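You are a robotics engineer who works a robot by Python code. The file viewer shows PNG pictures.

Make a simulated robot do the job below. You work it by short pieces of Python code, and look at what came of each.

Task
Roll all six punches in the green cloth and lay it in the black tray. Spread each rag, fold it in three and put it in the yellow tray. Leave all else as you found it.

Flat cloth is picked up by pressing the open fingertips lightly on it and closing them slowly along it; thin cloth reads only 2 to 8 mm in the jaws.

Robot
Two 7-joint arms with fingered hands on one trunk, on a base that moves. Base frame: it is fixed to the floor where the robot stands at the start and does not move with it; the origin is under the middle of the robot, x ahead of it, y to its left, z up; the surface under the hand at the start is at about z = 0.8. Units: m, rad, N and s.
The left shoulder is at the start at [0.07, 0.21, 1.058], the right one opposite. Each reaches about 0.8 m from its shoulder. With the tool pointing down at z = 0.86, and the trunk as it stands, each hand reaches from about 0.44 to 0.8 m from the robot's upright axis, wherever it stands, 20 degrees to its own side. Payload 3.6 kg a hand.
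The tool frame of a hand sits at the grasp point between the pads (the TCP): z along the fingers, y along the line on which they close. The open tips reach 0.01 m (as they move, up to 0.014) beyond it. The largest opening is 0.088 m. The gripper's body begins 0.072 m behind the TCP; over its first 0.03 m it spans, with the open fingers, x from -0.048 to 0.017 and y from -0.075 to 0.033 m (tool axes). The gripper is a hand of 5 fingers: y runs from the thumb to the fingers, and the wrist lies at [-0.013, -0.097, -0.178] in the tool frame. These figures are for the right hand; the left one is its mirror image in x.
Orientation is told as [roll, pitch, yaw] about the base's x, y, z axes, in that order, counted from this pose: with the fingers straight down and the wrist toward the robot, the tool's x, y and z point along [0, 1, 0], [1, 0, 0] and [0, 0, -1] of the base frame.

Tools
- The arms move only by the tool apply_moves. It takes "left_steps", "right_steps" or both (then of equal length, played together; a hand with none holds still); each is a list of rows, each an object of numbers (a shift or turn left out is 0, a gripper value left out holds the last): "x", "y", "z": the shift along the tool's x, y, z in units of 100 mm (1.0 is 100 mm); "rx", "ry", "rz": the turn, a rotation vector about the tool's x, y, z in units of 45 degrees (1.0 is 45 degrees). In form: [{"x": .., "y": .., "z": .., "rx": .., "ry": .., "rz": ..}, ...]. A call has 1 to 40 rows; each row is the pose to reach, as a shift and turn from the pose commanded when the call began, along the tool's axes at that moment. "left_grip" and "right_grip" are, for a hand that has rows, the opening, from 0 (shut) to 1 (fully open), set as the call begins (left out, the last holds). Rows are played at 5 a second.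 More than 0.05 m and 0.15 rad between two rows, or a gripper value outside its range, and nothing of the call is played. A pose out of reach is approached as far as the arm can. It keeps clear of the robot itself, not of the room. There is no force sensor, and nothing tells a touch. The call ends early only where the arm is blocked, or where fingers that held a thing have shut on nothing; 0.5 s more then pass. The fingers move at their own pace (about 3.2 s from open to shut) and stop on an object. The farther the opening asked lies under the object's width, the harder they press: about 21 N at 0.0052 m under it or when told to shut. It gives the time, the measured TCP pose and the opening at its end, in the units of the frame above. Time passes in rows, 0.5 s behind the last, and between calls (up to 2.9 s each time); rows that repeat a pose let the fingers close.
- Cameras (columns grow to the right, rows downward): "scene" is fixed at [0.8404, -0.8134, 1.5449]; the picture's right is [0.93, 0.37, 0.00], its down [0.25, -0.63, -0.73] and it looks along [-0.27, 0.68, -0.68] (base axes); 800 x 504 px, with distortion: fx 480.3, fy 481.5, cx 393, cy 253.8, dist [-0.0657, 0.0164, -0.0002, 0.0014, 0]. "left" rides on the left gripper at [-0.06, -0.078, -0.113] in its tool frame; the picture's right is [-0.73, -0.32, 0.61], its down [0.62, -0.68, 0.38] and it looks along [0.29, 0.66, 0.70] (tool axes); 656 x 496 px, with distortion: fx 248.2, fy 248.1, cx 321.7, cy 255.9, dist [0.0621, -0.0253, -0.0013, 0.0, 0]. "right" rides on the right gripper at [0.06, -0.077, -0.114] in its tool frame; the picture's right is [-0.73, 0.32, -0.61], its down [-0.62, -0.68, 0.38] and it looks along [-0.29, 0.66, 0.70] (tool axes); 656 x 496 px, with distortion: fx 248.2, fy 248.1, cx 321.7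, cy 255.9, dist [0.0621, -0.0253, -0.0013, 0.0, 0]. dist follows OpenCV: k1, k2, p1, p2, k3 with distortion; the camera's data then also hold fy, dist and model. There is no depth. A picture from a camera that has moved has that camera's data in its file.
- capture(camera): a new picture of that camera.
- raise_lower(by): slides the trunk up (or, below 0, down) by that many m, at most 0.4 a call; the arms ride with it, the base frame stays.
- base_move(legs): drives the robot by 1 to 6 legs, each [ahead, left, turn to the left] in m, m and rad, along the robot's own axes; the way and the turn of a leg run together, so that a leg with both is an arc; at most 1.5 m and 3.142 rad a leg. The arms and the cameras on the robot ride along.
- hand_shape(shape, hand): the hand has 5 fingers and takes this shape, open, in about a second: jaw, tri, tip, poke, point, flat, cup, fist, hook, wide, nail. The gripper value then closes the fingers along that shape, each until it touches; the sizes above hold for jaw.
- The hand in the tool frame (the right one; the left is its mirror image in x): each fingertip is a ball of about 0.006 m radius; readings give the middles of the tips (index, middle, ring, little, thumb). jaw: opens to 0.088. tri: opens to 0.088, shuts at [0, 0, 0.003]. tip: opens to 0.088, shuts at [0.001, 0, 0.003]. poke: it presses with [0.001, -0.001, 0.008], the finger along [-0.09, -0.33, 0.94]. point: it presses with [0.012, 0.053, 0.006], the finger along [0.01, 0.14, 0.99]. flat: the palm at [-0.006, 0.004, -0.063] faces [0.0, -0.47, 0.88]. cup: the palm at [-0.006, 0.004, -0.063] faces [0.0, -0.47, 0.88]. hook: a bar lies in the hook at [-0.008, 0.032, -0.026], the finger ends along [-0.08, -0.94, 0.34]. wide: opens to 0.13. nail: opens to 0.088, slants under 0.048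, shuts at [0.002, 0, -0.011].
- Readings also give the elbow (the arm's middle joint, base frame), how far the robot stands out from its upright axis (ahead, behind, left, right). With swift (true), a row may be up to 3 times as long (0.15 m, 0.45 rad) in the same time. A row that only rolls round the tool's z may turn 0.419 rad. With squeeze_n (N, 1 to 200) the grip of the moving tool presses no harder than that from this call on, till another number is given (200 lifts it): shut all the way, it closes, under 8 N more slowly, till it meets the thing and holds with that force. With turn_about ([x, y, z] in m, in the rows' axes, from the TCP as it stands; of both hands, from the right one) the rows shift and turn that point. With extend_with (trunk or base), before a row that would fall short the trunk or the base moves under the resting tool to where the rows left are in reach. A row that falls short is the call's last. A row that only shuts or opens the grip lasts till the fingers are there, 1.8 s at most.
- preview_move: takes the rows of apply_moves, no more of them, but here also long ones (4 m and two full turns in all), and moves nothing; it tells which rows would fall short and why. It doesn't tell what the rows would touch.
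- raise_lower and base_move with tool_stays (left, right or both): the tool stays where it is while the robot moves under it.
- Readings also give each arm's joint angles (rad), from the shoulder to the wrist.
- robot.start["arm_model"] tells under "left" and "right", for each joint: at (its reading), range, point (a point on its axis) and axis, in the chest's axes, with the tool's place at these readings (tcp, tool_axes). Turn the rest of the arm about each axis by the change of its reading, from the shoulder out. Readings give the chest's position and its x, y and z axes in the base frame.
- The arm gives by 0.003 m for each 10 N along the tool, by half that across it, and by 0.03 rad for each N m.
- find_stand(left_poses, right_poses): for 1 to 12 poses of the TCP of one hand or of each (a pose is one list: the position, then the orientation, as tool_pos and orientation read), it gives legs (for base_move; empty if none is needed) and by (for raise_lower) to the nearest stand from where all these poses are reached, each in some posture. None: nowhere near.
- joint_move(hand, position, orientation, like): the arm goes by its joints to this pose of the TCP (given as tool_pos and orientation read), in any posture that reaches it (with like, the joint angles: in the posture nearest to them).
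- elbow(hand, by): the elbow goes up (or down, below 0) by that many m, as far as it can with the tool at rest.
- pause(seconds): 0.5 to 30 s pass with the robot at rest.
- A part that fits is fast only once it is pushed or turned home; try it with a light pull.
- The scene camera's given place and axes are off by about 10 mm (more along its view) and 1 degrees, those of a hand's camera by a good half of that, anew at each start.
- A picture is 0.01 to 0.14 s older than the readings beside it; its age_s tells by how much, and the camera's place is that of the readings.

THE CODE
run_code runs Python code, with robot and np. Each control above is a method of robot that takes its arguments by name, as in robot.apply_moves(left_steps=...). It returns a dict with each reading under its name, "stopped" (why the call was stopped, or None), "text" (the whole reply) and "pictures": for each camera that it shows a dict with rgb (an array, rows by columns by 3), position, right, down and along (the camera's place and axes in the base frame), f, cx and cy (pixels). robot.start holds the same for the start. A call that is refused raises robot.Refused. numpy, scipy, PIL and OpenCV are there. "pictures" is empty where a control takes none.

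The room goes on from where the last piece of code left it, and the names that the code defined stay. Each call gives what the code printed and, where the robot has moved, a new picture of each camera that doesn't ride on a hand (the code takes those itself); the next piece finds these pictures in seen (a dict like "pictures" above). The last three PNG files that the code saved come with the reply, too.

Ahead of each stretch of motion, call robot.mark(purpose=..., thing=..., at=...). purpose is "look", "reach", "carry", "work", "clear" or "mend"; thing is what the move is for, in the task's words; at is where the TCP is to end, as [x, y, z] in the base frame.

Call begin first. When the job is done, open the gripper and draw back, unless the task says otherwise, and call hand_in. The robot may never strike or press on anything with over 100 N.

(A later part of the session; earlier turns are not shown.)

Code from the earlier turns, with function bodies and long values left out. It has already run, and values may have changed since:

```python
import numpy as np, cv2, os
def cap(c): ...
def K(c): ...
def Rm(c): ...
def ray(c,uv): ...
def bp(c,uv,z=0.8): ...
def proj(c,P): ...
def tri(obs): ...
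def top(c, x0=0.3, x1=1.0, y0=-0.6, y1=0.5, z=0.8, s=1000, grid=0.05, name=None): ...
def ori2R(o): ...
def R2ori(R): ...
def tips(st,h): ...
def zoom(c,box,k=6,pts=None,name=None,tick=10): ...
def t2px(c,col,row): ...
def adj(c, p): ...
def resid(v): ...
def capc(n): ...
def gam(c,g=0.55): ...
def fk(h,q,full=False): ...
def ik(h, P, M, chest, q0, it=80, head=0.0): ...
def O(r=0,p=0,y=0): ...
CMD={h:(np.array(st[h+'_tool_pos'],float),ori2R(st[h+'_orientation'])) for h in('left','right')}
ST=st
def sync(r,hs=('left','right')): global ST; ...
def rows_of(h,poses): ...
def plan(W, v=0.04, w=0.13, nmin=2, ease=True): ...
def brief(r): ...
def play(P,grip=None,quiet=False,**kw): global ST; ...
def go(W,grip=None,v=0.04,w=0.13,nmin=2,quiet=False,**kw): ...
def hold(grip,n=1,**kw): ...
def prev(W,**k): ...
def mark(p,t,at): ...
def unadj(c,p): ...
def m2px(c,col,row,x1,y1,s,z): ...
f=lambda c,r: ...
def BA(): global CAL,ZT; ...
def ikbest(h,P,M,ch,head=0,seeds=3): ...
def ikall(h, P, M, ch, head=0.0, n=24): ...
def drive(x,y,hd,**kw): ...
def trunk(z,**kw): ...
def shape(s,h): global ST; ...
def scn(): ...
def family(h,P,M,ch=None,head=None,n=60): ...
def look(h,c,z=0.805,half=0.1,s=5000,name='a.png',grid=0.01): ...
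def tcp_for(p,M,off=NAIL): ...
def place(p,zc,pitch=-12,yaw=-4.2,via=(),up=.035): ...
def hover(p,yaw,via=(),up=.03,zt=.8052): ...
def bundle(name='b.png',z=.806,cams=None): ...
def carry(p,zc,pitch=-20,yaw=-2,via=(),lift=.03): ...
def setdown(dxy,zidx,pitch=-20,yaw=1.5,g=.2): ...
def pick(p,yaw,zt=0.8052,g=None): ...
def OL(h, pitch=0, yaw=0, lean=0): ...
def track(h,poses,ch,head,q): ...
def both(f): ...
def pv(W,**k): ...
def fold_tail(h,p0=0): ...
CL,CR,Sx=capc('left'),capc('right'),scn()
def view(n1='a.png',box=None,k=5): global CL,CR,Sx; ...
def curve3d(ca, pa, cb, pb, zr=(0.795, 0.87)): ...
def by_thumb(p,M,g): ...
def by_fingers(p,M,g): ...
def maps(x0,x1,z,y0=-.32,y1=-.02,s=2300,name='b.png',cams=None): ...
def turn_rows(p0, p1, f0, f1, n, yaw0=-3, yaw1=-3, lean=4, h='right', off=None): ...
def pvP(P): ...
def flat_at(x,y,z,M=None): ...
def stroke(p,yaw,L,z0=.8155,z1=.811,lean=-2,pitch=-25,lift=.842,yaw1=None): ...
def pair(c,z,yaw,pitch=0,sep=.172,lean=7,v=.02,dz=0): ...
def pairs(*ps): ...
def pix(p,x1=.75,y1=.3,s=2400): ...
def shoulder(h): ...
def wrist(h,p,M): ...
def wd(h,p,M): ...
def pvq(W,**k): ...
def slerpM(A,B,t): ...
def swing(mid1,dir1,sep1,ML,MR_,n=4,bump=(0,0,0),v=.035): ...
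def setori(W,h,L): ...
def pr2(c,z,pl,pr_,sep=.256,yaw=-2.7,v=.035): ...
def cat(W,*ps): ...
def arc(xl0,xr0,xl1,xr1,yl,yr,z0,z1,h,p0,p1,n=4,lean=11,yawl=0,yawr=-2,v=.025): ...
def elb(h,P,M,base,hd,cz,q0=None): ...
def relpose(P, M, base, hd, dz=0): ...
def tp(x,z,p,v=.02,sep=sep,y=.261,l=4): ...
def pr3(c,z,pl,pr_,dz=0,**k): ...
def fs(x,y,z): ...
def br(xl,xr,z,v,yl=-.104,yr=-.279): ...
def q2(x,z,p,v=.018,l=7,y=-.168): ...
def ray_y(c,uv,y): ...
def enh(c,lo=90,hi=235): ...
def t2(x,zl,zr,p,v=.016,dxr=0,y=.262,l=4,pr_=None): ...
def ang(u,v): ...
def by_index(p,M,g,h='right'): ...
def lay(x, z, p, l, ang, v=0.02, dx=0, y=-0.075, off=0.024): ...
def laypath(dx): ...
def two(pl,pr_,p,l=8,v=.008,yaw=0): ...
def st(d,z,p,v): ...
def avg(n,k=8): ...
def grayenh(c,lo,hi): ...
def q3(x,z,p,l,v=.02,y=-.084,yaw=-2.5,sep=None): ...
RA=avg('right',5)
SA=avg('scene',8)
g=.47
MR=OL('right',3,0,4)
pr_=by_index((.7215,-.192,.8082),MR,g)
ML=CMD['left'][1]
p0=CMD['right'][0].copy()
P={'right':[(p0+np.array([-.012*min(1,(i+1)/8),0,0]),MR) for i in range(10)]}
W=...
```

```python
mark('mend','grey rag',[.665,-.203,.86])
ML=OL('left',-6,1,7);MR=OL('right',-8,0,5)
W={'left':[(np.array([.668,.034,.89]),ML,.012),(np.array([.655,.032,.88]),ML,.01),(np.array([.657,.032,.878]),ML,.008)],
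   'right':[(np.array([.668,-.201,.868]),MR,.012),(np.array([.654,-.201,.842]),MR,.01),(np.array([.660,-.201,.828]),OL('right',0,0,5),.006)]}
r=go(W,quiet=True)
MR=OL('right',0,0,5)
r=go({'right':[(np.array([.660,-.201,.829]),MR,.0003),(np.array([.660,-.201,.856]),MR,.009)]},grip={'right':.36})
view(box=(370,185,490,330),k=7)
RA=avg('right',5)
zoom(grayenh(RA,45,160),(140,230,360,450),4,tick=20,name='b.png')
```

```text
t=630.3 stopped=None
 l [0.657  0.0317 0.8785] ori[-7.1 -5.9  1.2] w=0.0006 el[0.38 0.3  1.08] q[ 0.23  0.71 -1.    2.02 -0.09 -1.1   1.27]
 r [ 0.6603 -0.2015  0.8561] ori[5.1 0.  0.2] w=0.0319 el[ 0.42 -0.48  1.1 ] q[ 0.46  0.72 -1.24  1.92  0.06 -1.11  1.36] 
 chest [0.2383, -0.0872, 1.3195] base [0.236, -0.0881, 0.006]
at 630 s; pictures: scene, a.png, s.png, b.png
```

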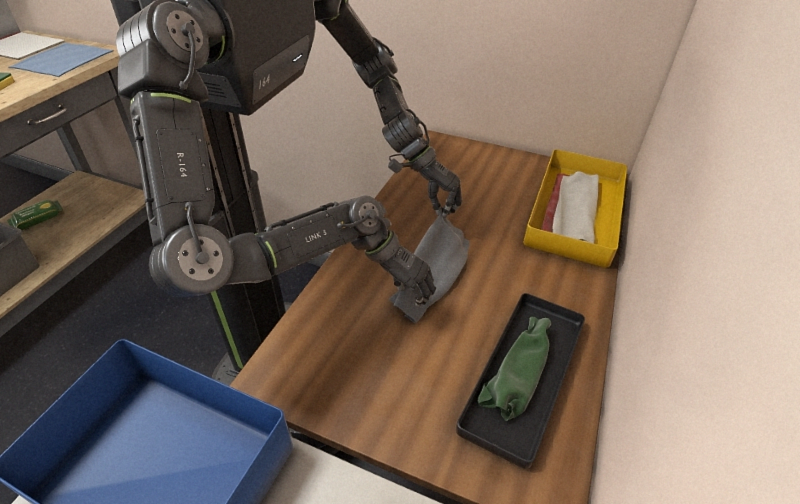

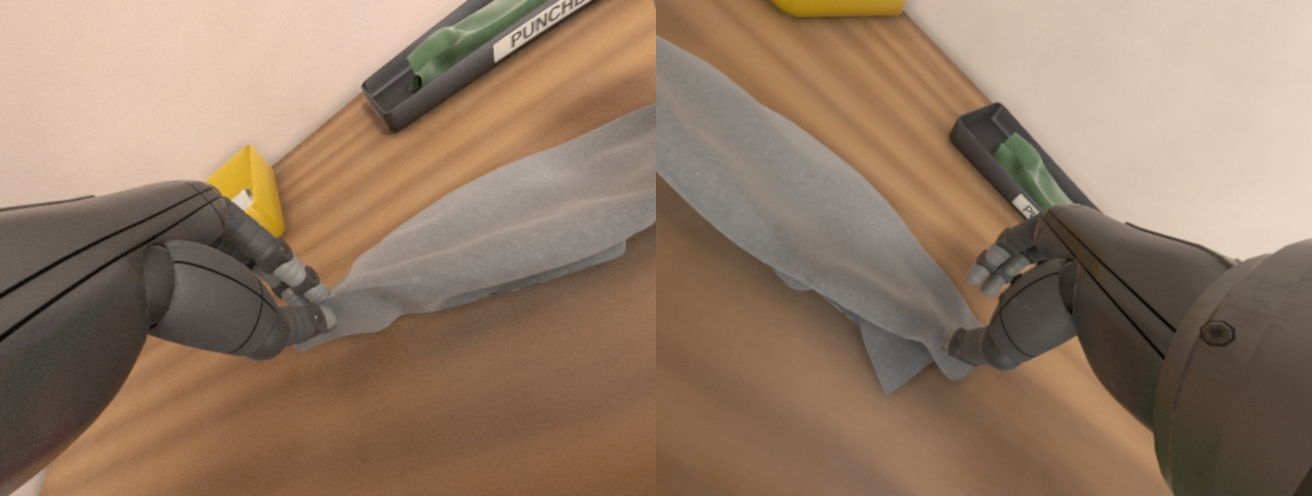

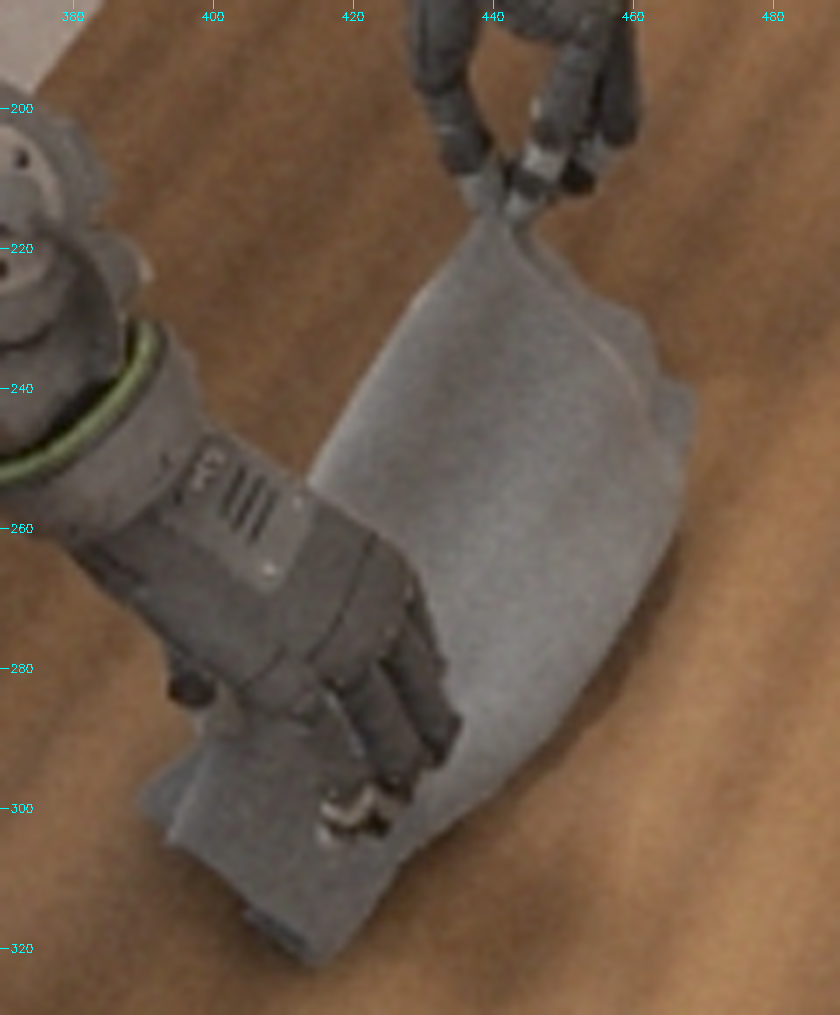

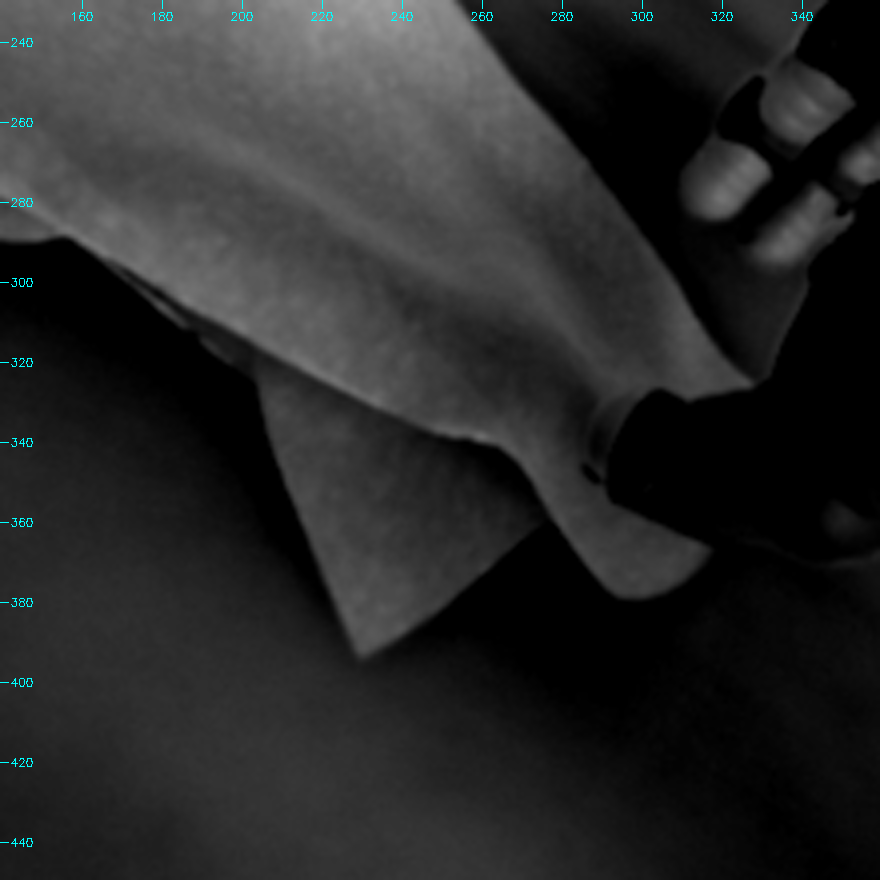

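```python
SA=avg('scene',8)
zoom(grayenh(SA,30,125),(380,272,440,328),16,name='s.png')
print('tip',tri([(SA,(389.5,299)),(RA,(230,394))]))
for z in(.803,.81):print(z,[bp(RA,uv,z).round(3).tolist() for uv in[(230,394),(215,358),(203,322),(252,378),(275,359)]])
print('nose end',tri([(SA,(394,305)),(RA,(302,378))]))
print('nose',curve3d(SA,[(396,299),(398.5,293),(400,289)],RA,[(165,293),(200,313),(235,331),(265,341),(278,360),(295,378)],zr=(.8,.85)).round(3))
print('nose2',curve3d(CL,[(655,222),(620,240),(560,263),(500,286)],RA,[(0,172),(60,225),(120,268),(165,293),(200,313),(235,331),(265,341)],zr=(.8,.88)).round(3))
```

```text
tip (array([ 0.6105, -0.1943,  0.7992]), [array([-0.7,  0.1]), array([ 0.5, -3. ])])
0.803 [[0.608, -0.194, 0.803], [0.621, -0.175, 0.803], [0.635, -0.155, 0.803], [0.622, -0.202, 0.803], [0.639, -0.21, 0.803]]
0.81 [[0.607, -0.192, 0.81], [0.619, -0.174, 0.81], [0.633, -0.155, 0.81], [0.62, -0.2, 0.81], [0.637, -0.208, 0.81]]
nose end (array([ 0.6325, -0.2255,  0.8228]), [array([-0.5,  0.1]), array([ 0.1, -1.8])])
nose [[ 0.632 -0.209  0.824  0.13 ]
 [ 0.633 -0.198  0.83   0.211]
 [ 0.634 -0.191  0.835  0.222]]
nose2 [[ 0.639 -0.136  0.801  0.699]
 [ 0.63  -0.101  0.829  0.139]
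 [ 0.63  -0.073  0.84   0.227]
 [ 0.634 -0.049  0.838  0.351]]
at 630 s; pictures: s.png
```

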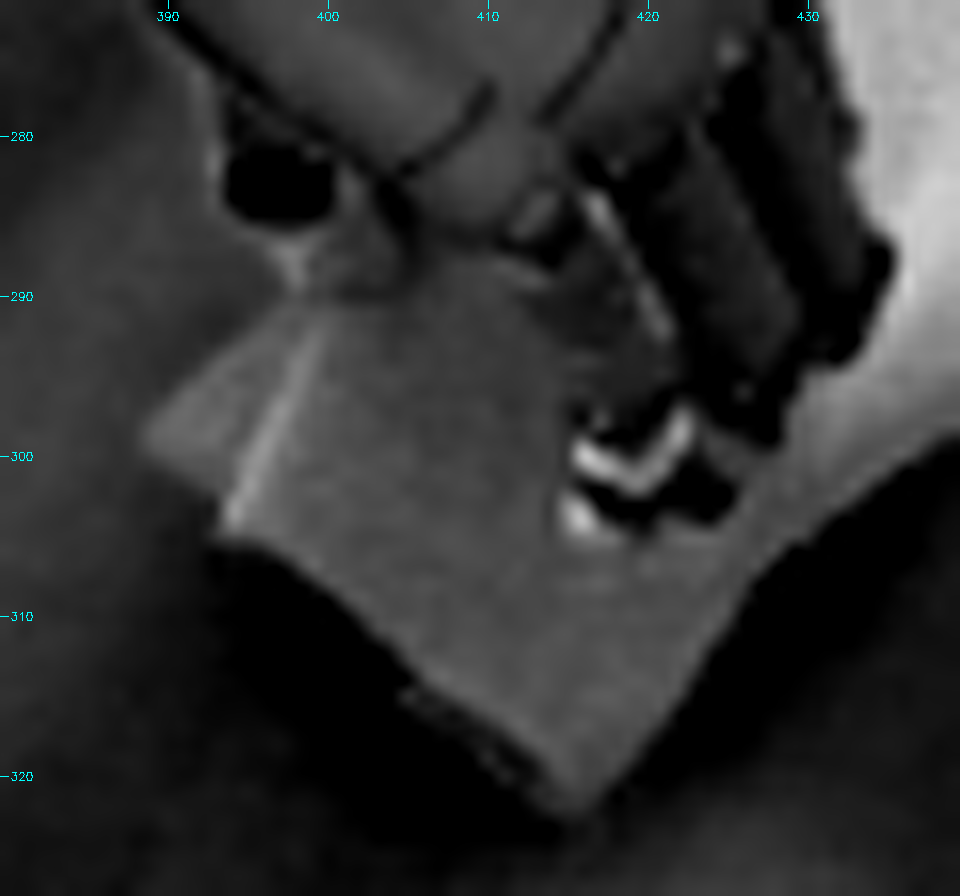

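```python
g=.36;MR=OL('right',3,0,4);ML=OL('left',-6,1,7)
Rr=[(by_index(p,MR,g),MR,v) for p,v in [((.612,-.186,.852),.02),((.606,-.185,.818),.012),((.619,-.185,.8135),.006),((.619,-.185,.8078),.004),((.545,-.186,.8078),.008),((.56,-.184,.835),.01)]]
L=[(np.array(p),ML,v) for p,v in [((.657,.030,.875),.02),((.657,.028,.872),.012),((.657,.027,.870),.006),((.657,.027,.870),.004),((.657,.022,.866),.008),((.657,.022,.866),.01)]]
W={'left':L,'right':Rr};print(pvq(W))
mark('mend','grey rag',Rr[-1][0])
r=go(W)
view(box=(330,185,480,330),k=6)
RA=avg('right',5)
zoom(grayenh(RA,45,160),(140,160,380,400),4,tick=20,name='b.png')
```

```text
(True, 24, 'every row is in reach')
t=635.7 stopped=None
 l [0.6569 0.0222 0.8664] ori[-7.1 -5.9  1.2] w=0.0006 el[0.38 0.29 1.07] q[ 0.23  0.67 -1.01  1.98 -0.12 -1.08  1.27]
 r [ 0.5385 -0.1895  0.8384] ori[4.  2.8 0.2] w=0.0316 el[ 0.37 -0.49  1.09] q[ 0.25  0.76 -1.34  2.13 -0.19 -1.27  1.49] 
 chest [0.2377, -0.0873, 1.3193] base [0.236, -0.0881, 0.006]
at 636 s; pictures: scene, a.png, s.png, b.png
```

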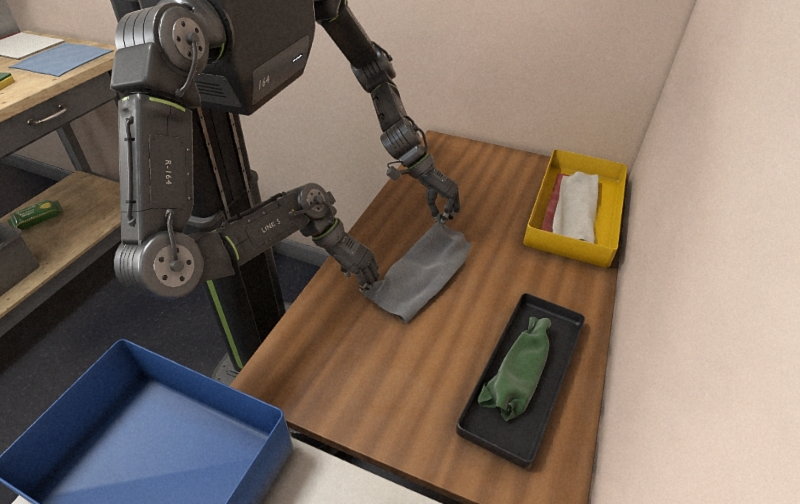

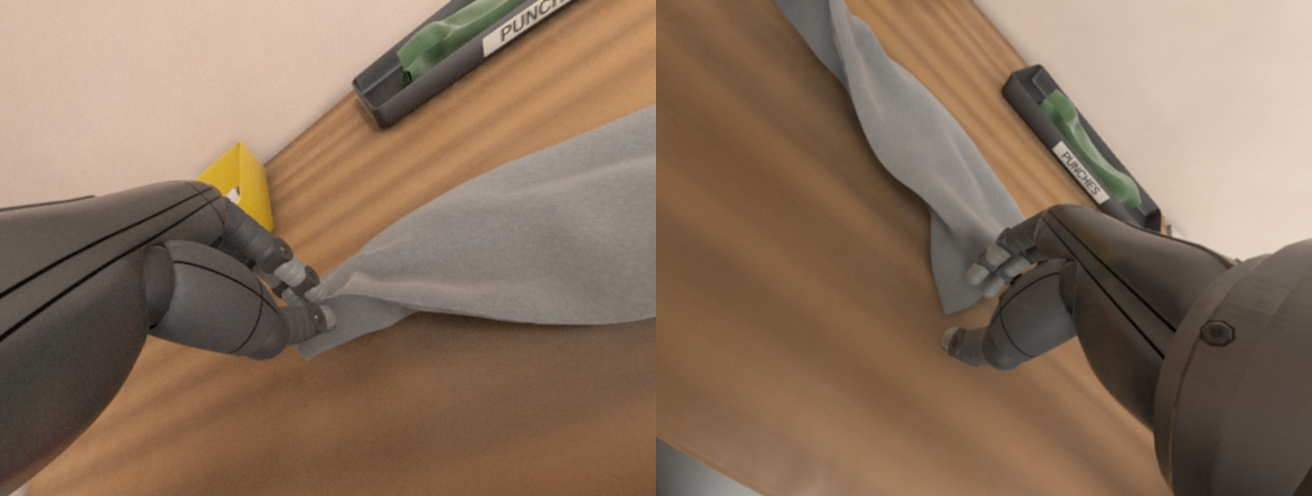

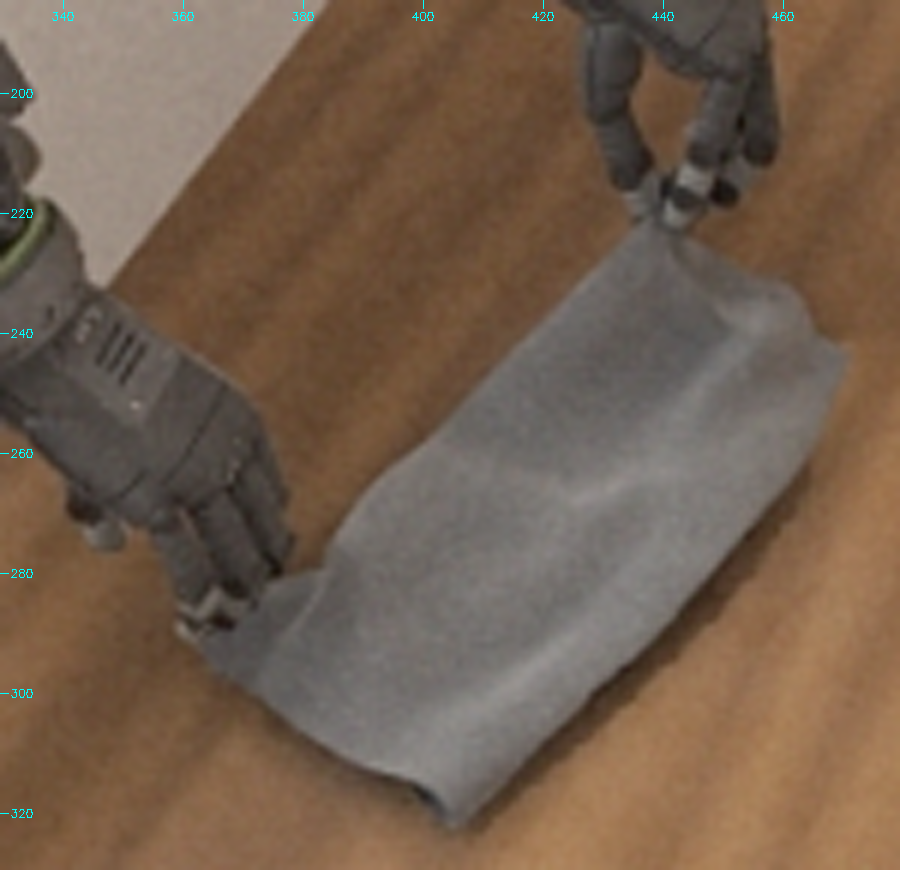

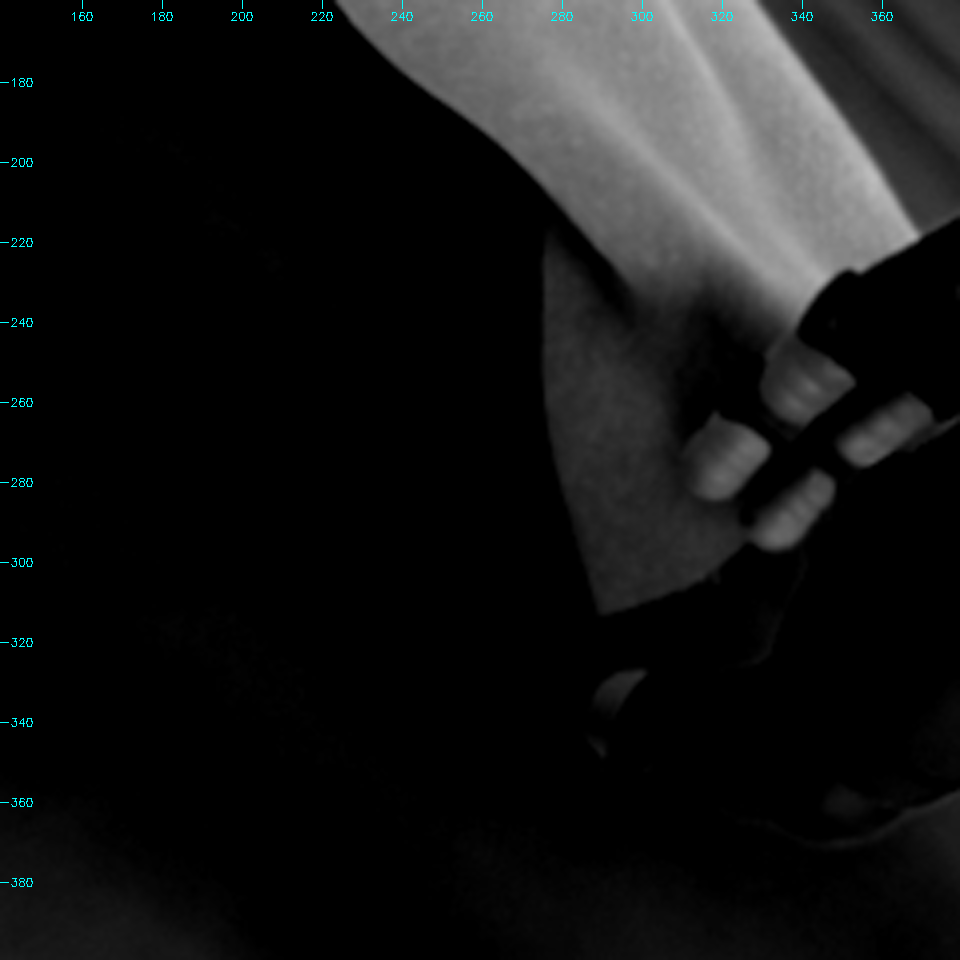

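```python
RA=avg('right',12);SA=avg('scene',12)
print(RA['rgb'][280,295],RA['rgb'][320,310])
def lin(c,lo,hi):
    d=dict(c);d['rgb']=np.clip((c['rgb']-lo)*255/(hi-lo),0,255).astype(np.uint8);return d
zoom(lin(RA,15,100),(255,205,355,330),8,tick=10,name='b.png')
zoom(lin(SA,30,120),(350,268,420,330),14,name='s.png')
print([bp(RA,uv,.803).round(3).tolist() for uv in[(290,313),(278,270),(277,220),(305,308),(325,295),(318,303)]])
print([bp(SA,uv,.803).round(3).tolist() for uv in[(362,292),(370,299),(380,306),(390,312),(400,316),(405,323)]])
```

```text
[75.8333 70.5833 66.25  ] [88.0833 62.0833 42.4167]
[[0.541, -0.188, 0.803], [0.564, -0.164, 0.803], [0.602, -0.141, 0.803], [0.552, -0.197, 0.803], [0.572, -0.208, 0.803], [0.562, -0.205, 0.803]]
[[0.552, -0.199, 0.803], [0.575, -0.211, 0.803], [0.602, -0.222, 0.803], [0.626, -0.229, 0.803], [0.649, -0.232, 0.803], [0.664, -0.245, 0.803]]
at 636 s; pictures: b.png, s.png
```

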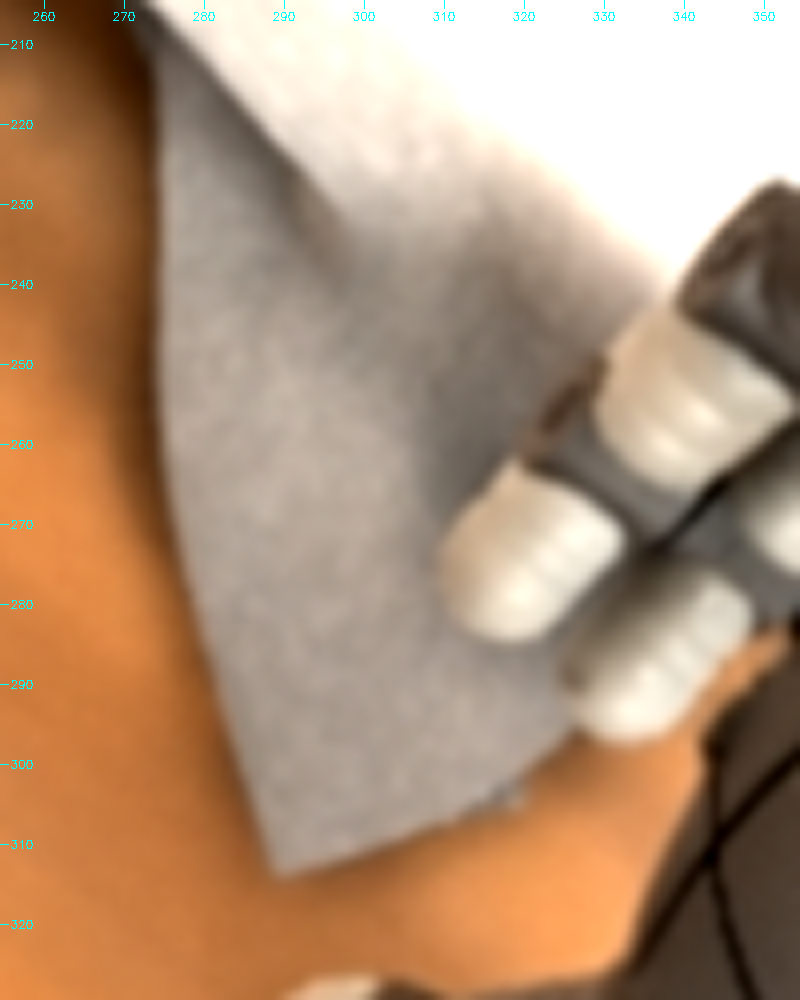

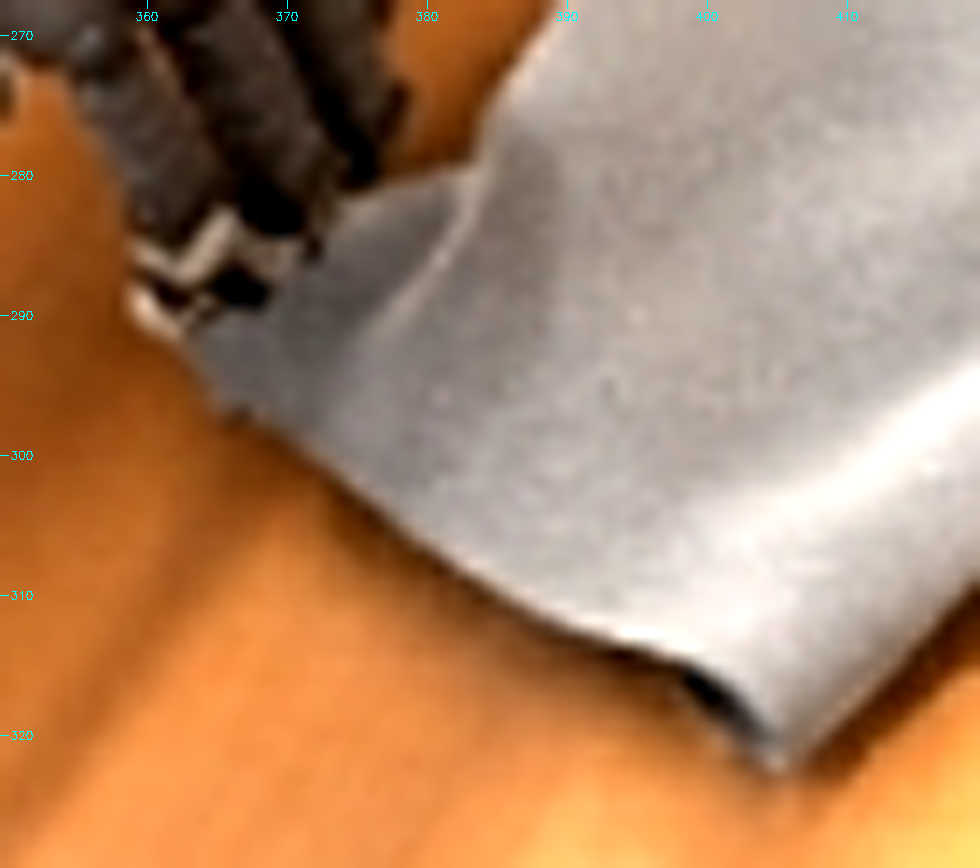

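```python
W={'left':[(np.array([.66,-.01,.96]),OL('left',-10,-3,14),.03),(np.array([.69,-.04,1.09]),OL('left',-18,-8,26),.03),(np.array([.712,-.04,1.215]),OL('left',-22,-12,32),.025)],
   'right':[(np.array([.57,-.24,.90]),OL('right',0,4,22),.03),(np.array([.65,-.26,.97]),OL('right',-4,9,48),.03),(np.array([.705,-.215,1.0]),OL('right',-6,12,65),.025)]}
print(pvq(W))
for h in W: print([round(float(wd(h,w[0],w[1])),3) for w in W[h]])
```

```text
(True, 14, 'every row is in reach')
[0.321, 0.288, 0.29]
[0.313, 0.38, 0.439]
at 636 s; pictures: scene
```

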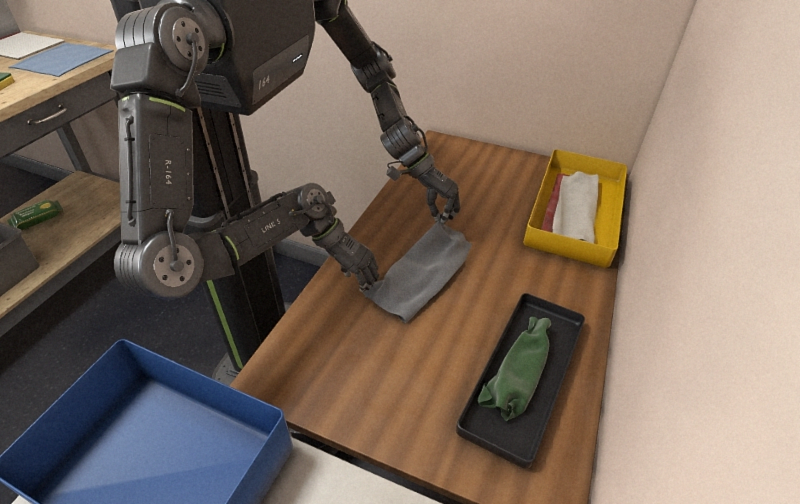

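```python
am=robot.start['arm_model']['left']
print([np.round(j['range'],2).tolist() for j in am['joints']] if isinstance(am,dict) and 'joints' in am else am)
for yaw,L,p,pos in[(-50,65,0,(.72,-.03,1.18)),(-70,65,0,(.72,-.03,1.18)),(-60,50,-10,(.72,-.03,1.18)),(-60,65,0,(.74,.02,1.17)),(-80,70,0,(.74,-.03,1.18))]:
    M1=OL('left',p,yaw,-L);M0=CMD['left'][1];p0=CMD['left'][0]
    Wl=[(p0+(np.array(pos)-p0)*t,slerpM(M0,M1,t),.03) for t in(.33,.66,1)]
    print(yaw,L,p,pvq({'left':Wl}),[round(float(wd('left',w[0],w[1])),3) for w in Wl])
```

```text
{'at': [2.02214, 0.70337, -1.64043, 1.78338, 1.38143, -1.41162, 1.10183], 'range': [[-1.15192, 2.96706], [-0.40143, 2.56563], [-2.56563, 2.56563], [0.03491, 2.51327], [-2.86234, 2.86234], [-1.41372, 1.41372], [-3.00197, 3.00197]], 'point': [[0.0671, 0.1429, 0.0003], [0.0671, 0.2108, 0.0002], [0.1302, 0.2704, 0.031], [0.2951, 0.3871, 0.1092], [0.3605, 0.3189, 0.1336], [0.45, 0.1446, 0.1624], [0.4833, 0.1446, 0.1186]], 'axis': [[0.0, -1.0, 0.0005], [-0.4387, 0.0004, 0.8986], [-0.6853, -0.647, -0.3342], [0.3971, 0.0527, -0.9162], [-0.4521, 0.8801, -0.1453], [-0.7097, -0.4536, -0.5391], [-0.6052, 0.0006, 0.7961]], 'slides': [False, False, False, False, False, False, False], 'tcp': [0.5477, 0.1318, -0.015], 'tool_axes': [[-0.0011, 1.0, -0.0016], [1.0, 0.0011, 0.0042], [0.0042, -0.0016, -1.0]]}
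-50 65 0 (True, 13, 'every row is in reach') [0.332, 0.308, 0.299]
-70 65 0 (True, 14, 'every row is in reach') [0.326, 0.288, 0.268]
-60 50 -10 (True, 12, 'every row is in reach') [0.325, 0.288, 0.274]
-60 65 0 (True, 13, 'every row is in reach') [0.33, 0.296, 0.277]
-80 70 0 (True, 15, 'every row is in reach') [0.329, 0.293, 0.28]
at 636 s; pictures: scene
```

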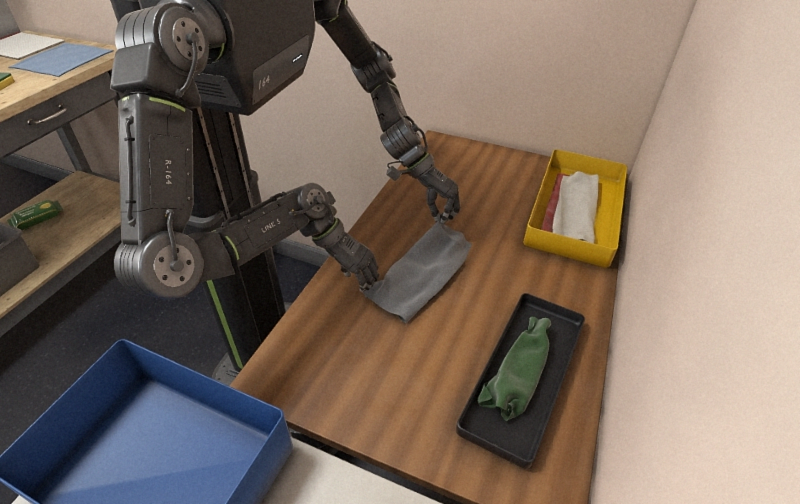

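```python
for yaw in(-35,-45):
    M1=OL('left',0,yaw,-66);M0=CMD['left'][1];p0=CMD['left'][0];pos=np.array([.725,-.03,1.19])
    Wl=[(p0+(pos-p0)*t,slerpM(M0,M1,t),.028) for t in(.33,.66,1)]
    Wr=[(np.array([.535,-.215,.89]),OL('right',0,-8,22),.028),(np.array([.56,-.20,.94]),OL('right',0,-25,50),.028),(np.array([.605,-.165,.965]),OL('right',0,yaw,70),.028)]
    W={'left':Wl,'right':Wr}
    print(yaw,pvq(W),[[round(float(wd(h,w[0],w[1])),3) for w in W[h]] for h in W])
    Wt={'left':Wl+[Wl[-1]],'right':Wr+[(np.array([.69,-.065,.945]),OL('right',0,yaw,74),.02)]};print(pvq(Wt))
    if yaw==-35: W35=W
```

```text
-35 (True, 14, 'every row is in reach') [[0.338, 0.331, 0.341], [0.296, 0.294, 0.332]]
(True, 21, 'every row is in reach')
-45 (True, 14, 'every row is in reach') [[0.334, 0.316, 0.314], [0.296, 0.294, 0.334]]
(True, 22, 'every row is in reach')
at 636 s; pictures: scene
```

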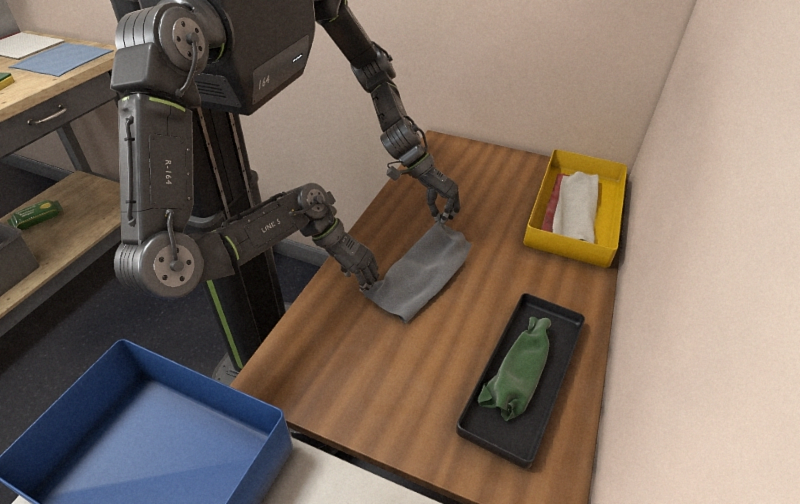

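```python
mark('mend','grey rag',[.69,-.065,.945])
r=go(W35,w=.1,grip={'right':.5})
view(box=(380,70,540,280),k=5)
```

```text
t=641.3 stopped=None
 l [ 0.7253 -0.0297  1.1904] ori[ 66.1  -0.1 -35.1] w=0.0006 el[0.53 0.05 1.52] q[ 2.38 -0.16 -2.38  2.14  1.   -1.41  1.34]
 r [ 0.6047 -0.1645  0.9648] ori[ 70.1   0.1 -35.2] w=0.0426 el[ 0.28 -0.49  1.08] q[-0.2   0.75 -0.9   2.17 -1.05 -0.76  2.83] 
 chest [0.238, -0.0885, 1.3193] base [0.236, -0.0881, 0.006]
at 642 s; pictures: scene, a.png, s.png
```

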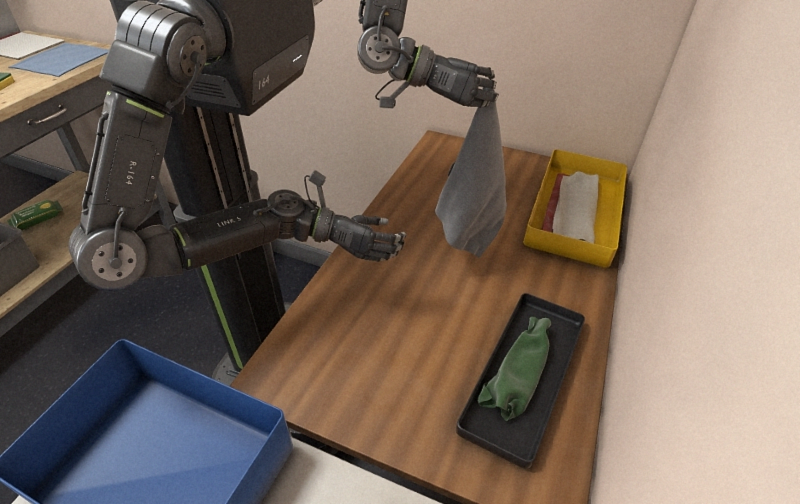

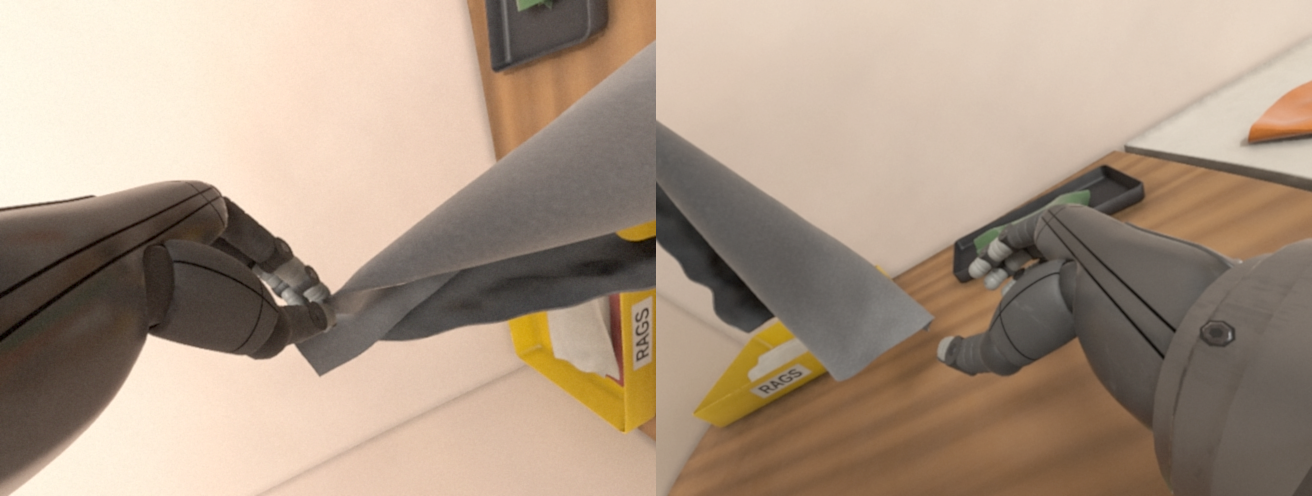

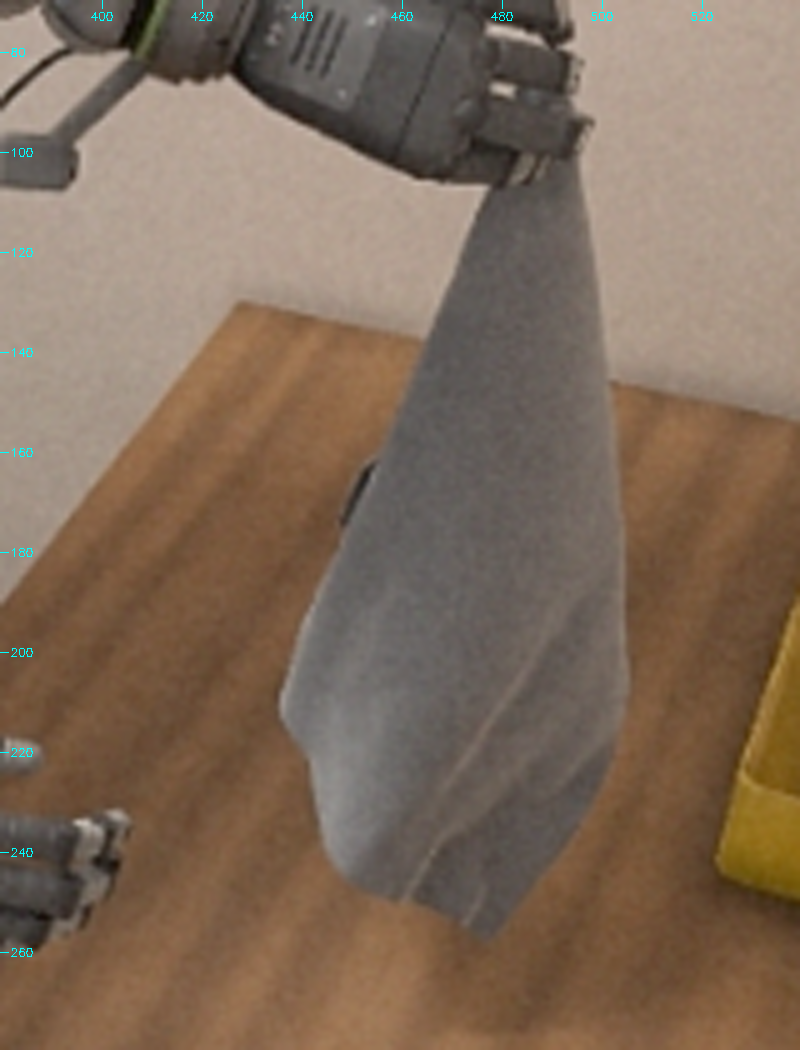

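```python
view(box=(400,80,530,280),k=5)
zoom(gam(CR,.7),(60,20,400,400),3,name='b.png',tick=20)
```

```text
at 644 s; pictures: a.png, s.png, b.png
```

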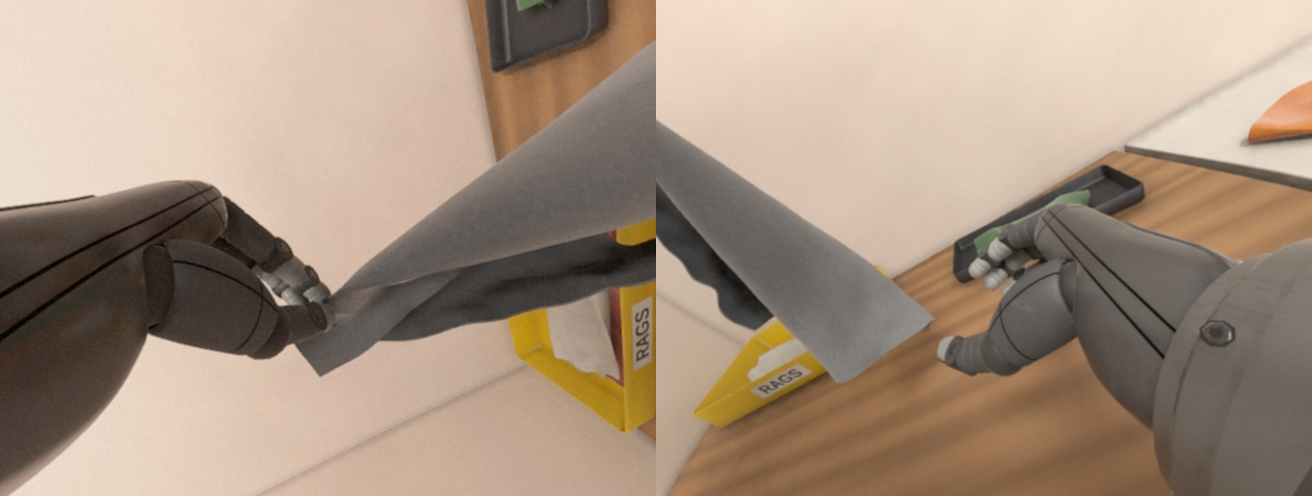

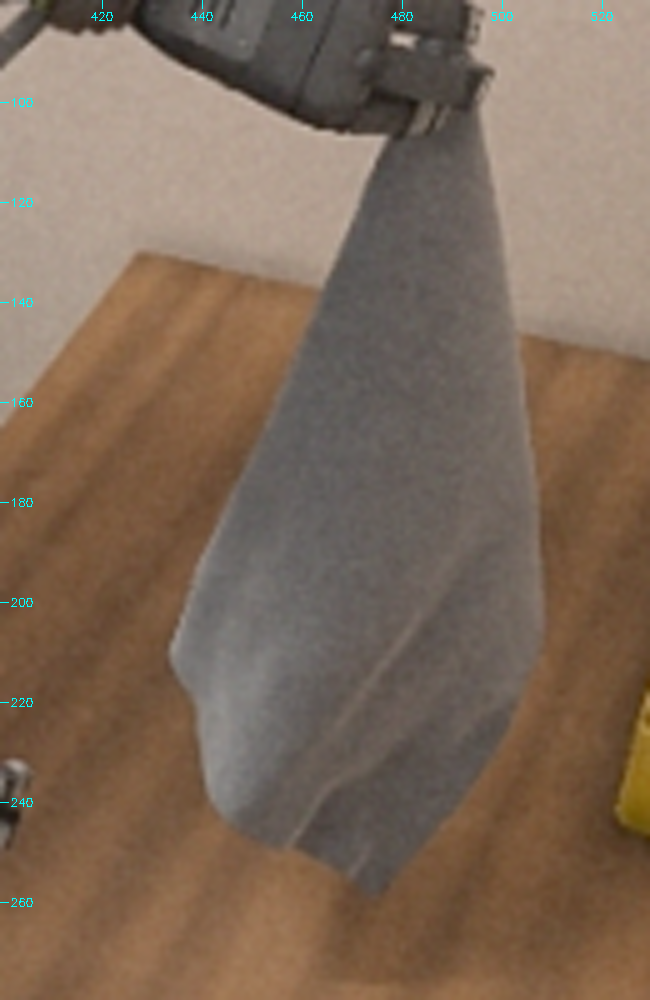

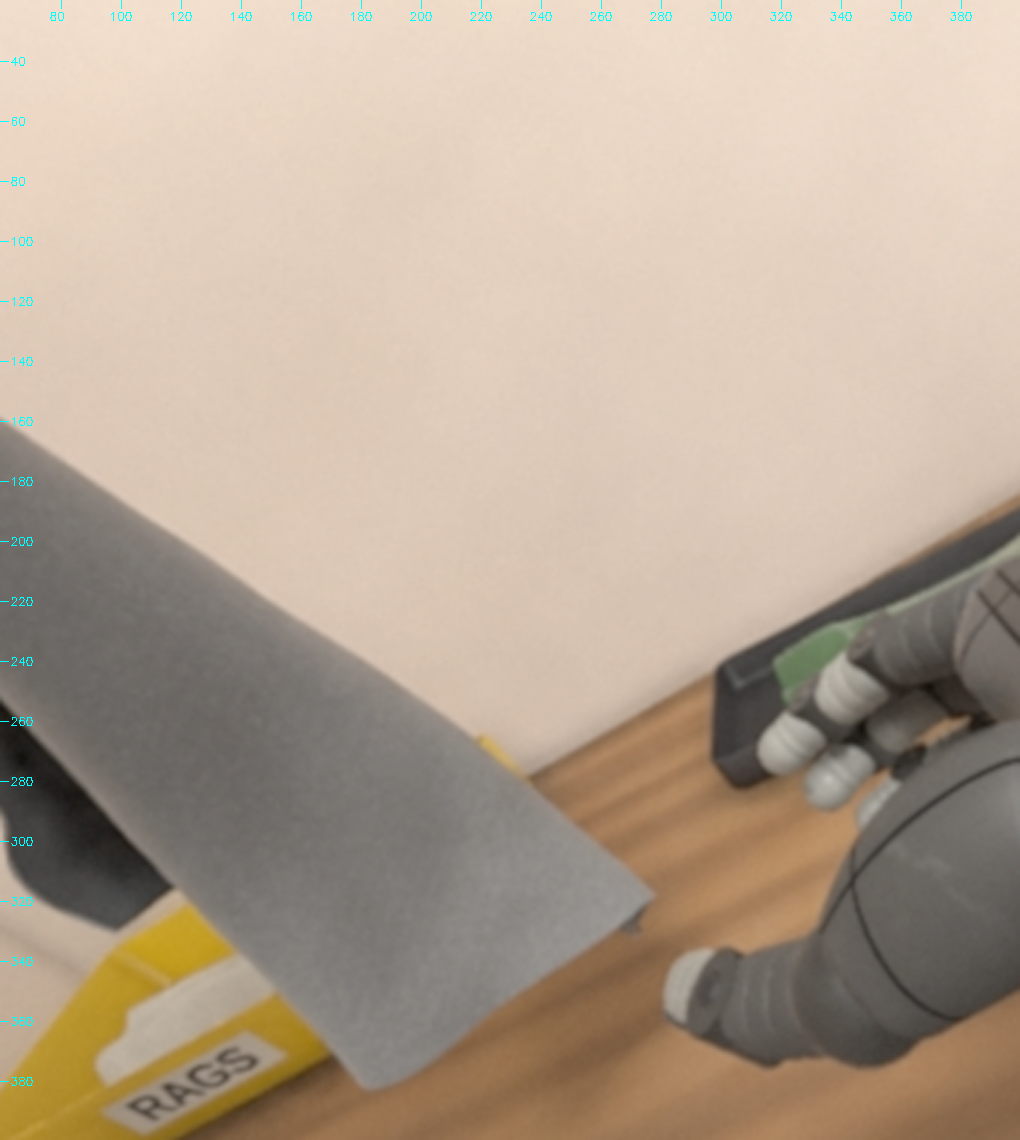

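```python
PL=CMD['left'][0]
for nm,a,b in[('F1',(434,211),(183,383)),('F2',(445,244),(277,319)),('D',(475,258.5),(272,331))]:
    p,e=tri([(Sx,a),(CR,b)]);print(nm,p.round(3),e,np.linalg.norm(p-PL).round(3))
rim=curve3d(CR,[(190,382),(205,373),(225,355),(245,340),(262,329)],Sx,[(434,211),(438,219),(440,232),(442,241),(447,246),(458,249)],zr=(.85,1.0))
print(np.c_[rim,np.linalg.norm(rim[:,:3]-PL,axis=1)].round(3))
print('dark edge',curve3d(CR,[(0,240),(20,262),(35,279),(60,289),(63,305),(75,322),(98,330),(117,315)],CL,[(380,340),(420,339),(470,322),(505,318),(515,312),(575,305),(600,294),(656,284)],zr=(.88,1.2)).round(3))
print('left fold',curve3d(CR,[(0,190),(60,252),(117,315),(150,347)],Sx,[(477,108),(463,143),(450,172),(440,195),(434,211)],zr=(.88,1.2)).round(3))
print('B',[(bp(CL,(321,376),z).round(3),np.linalg.norm(bp(CL,(321,376),z)-PL).round(3)) for z in(1.17,1.18)])
o=np.array(CR['position']);d=ray(CR,(98,330))[0]
for t in(.25,.28,.31,.34,.37): p=o+t*d;print(p.round(3),np.linalg.norm(p-PL).round(3),proj(Sx,p)[0].round(0),proj(CL,p)[0].round(0))
```

```text
F1 [ 0.65  -0.023  0.924] [array([ 0.5, -2.4]), array([6.8, 0.2])] 0.276
F2 [ 0.697 -0.099  0.901] [array([-0.1,  0.2]), array([-0.3, -0.1])] 0.299
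D [ 0.756 -0.054  0.841] [array([-0. ,  0.1]), array([-0.1, -0.1])] 0.352
[[ 0.65  -0.024  0.925  2.478  0.275]
 [ 0.655 -0.035  0.921  0.077  0.278]
 [ 0.667 -0.052  0.918  0.053  0.279]
 [ 0.676 -0.07   0.914  0.186  0.283]
 [ 0.684 -0.086  0.909  0.122  0.289]]
dark edge [[ 0.703  0.015  1.087  2.472]
 [ 0.711  0.029  1.068  5.705]
 [ 0.691  0.014  1.053  1.109]
 [ 0.717  0.036  1.035  0.66 ]
 [ 0.706  0.036  1.024  6.268]
 [ 0.716  0.056  1.004 16.028]
 [ 0.735  0.07   0.98   6.701]
 [ 0.869  0.171  0.94   0.319]]
left fold [[ 0.697 -0.023  1.108  0.489]
 [ 0.651 -0.053  1.06  17.902]
 [ 0.671 -0.019  1.003  0.814]
 [ 0.66  -0.022  0.97   0.575]]
B [(array([ 0.563, -0.113,  1.17 ]), np.float64(0.183)), (array([ 0.612, -0.075,  1.18 ]), np.float64(0.122))]
[ 0.654 -0.016  1.006] 0.197 [440. 175.] [-1000. -1000.]
[0.674 0.005 1.   ] 0.2 [452. 174.] [-1000. -1000.]
[0.694 0.026 0.993] 0.207 [464. 174.] [724. 254.]
[0.714 0.048 0.986] 0.218 [475. 173.] [689. 275.]
[0.734 0.069 0.98 ] 0.233 [486. 172.] [658. 290.]
at 644 s; pictures: none, as the robot has not moved
```

```python
for pos in[(.725,-.03,1.19),(.78,.02,1.19),(.80,-.05,1.19),(.76,.08,1.19)]:
    for yaw,L in[(-15,-66),(0,-66),(-10,-50),(10,-50)]:
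        ok,N,t=pvq({'left':[(np.array(pos),OL('left',0,yaw,L),.03)]})
        print('L',pos,yaw,L,ok,'' if ok else t[25:110])
for pos in[(.66,-.05,.945),(.72,-.02,.945),(.74,-.09,.945)]:
    for yaw,L in[(-55,65),(-70,65),(-70,55),(-85,60)]:
        ok,N,t=pvq({'right':[(np.array(pos),OL('right',0,yaw,L),.03)]})
        print('R',pos,yaw,L,ok,'' if ok else t[25:110])
```

```text
L (0.725, -0.03, 1.19) -15 -66 False t: row 3, 4 (row 3: the arm would meet the robot's body; short by 0.0 m and 0.07 rad;
L (0.725, -0.03, 1.19) 0 -66 False t: row 3, 4, 5, 6 (row 3: the arm would meet the robot's body; short by 0.0 m and 0.0
L (0.725, -0.03, 1.19) -10 -50 True 
L (0.725, -0.03, 1.19) 10 -50 False t: row 6, 7, 8 (row 6: the arm would meet the robot's body; short by 0.0 m and 0.07 r
L (0.78, 0.02, 1.19) -15 -66 True 
L (0.78, 0.02, 1.19) 0 -66 False t: row 6 (row 6: joint 3, 6 at its end (1 is at the shoulder); short by 0.008 m and 0
L (0.78, 0.02, 1.19) -10 -50 True 
L (0.78, 0.02, 1.19) 10 -50 True 
L (0.8, -0.05, 1.19) -15 -66 True 
L (0.8, -0.05, 1.19) 0 -66 False t: row 4, 5, 6 (row 4: the arm would meet the robot's body; short by 0.016 m and 0.12
L (0.8, -0.05, 1.19) -10 -50 True 
L (0.8, -0.05, 1.19) 10 -50 False t: row 7, 8 (row 7: the arm would meet the robot's body; short by 0.011 m and 0.122 r
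L (0.76, 0.08, 1.19) -15 -66 True 
L (0.76, 0.08, 1.19) 0 -66 False t: row 5, 6 (row 5: joint 3, 6 at its end (1 is at the shoulder); short by 0.012 m an
L (0.76, 0.08, 1.19) -10 -50 True 
L (0.76, 0.08, 1.19) 10 -50 True 
R (0.66, -0.05, 0.945) -55 65 True 
R (0.66, -0.05, 0.945) -70 65 True 
R (0.66, -0.05, 0.945) -70 55 True 
R (0.66, -0.05, 0.945) -85 60 False rt: row 7, 8 (row 7: the arm would meet the robot's body; short by 0.012 m and 0.087 
R (0.72, -0.02, 0.945) -55 65 True 
R (0.72, -0.02, 0.945) -70 65 True 
R (0.72, -0.02, 0.945) -70 55 False rt: row 8 (row 8: the arm would meet the robot's body; short by 0.011 m and 0.035 rad
R (0.72, -0.02, 0.945) -85 60 False rt: row 7, 8 (row 7: the arm would meet the robot's body; short by 0.027 m and 0.122 
R (0.74, -0.09, 0.945) -55 65 True 
R (0.74, -0.09, 0.945) -70 65 True 
R (0.74, -0.09, 0.945) -70 55 True 
R (0.74, -0.09, 0.945) -85 60 False rt: row 8 (row 8: the arm would meet the robot's body; short by 0.013 m and 0.07 rad;
at 648 s; pictures: scene
```

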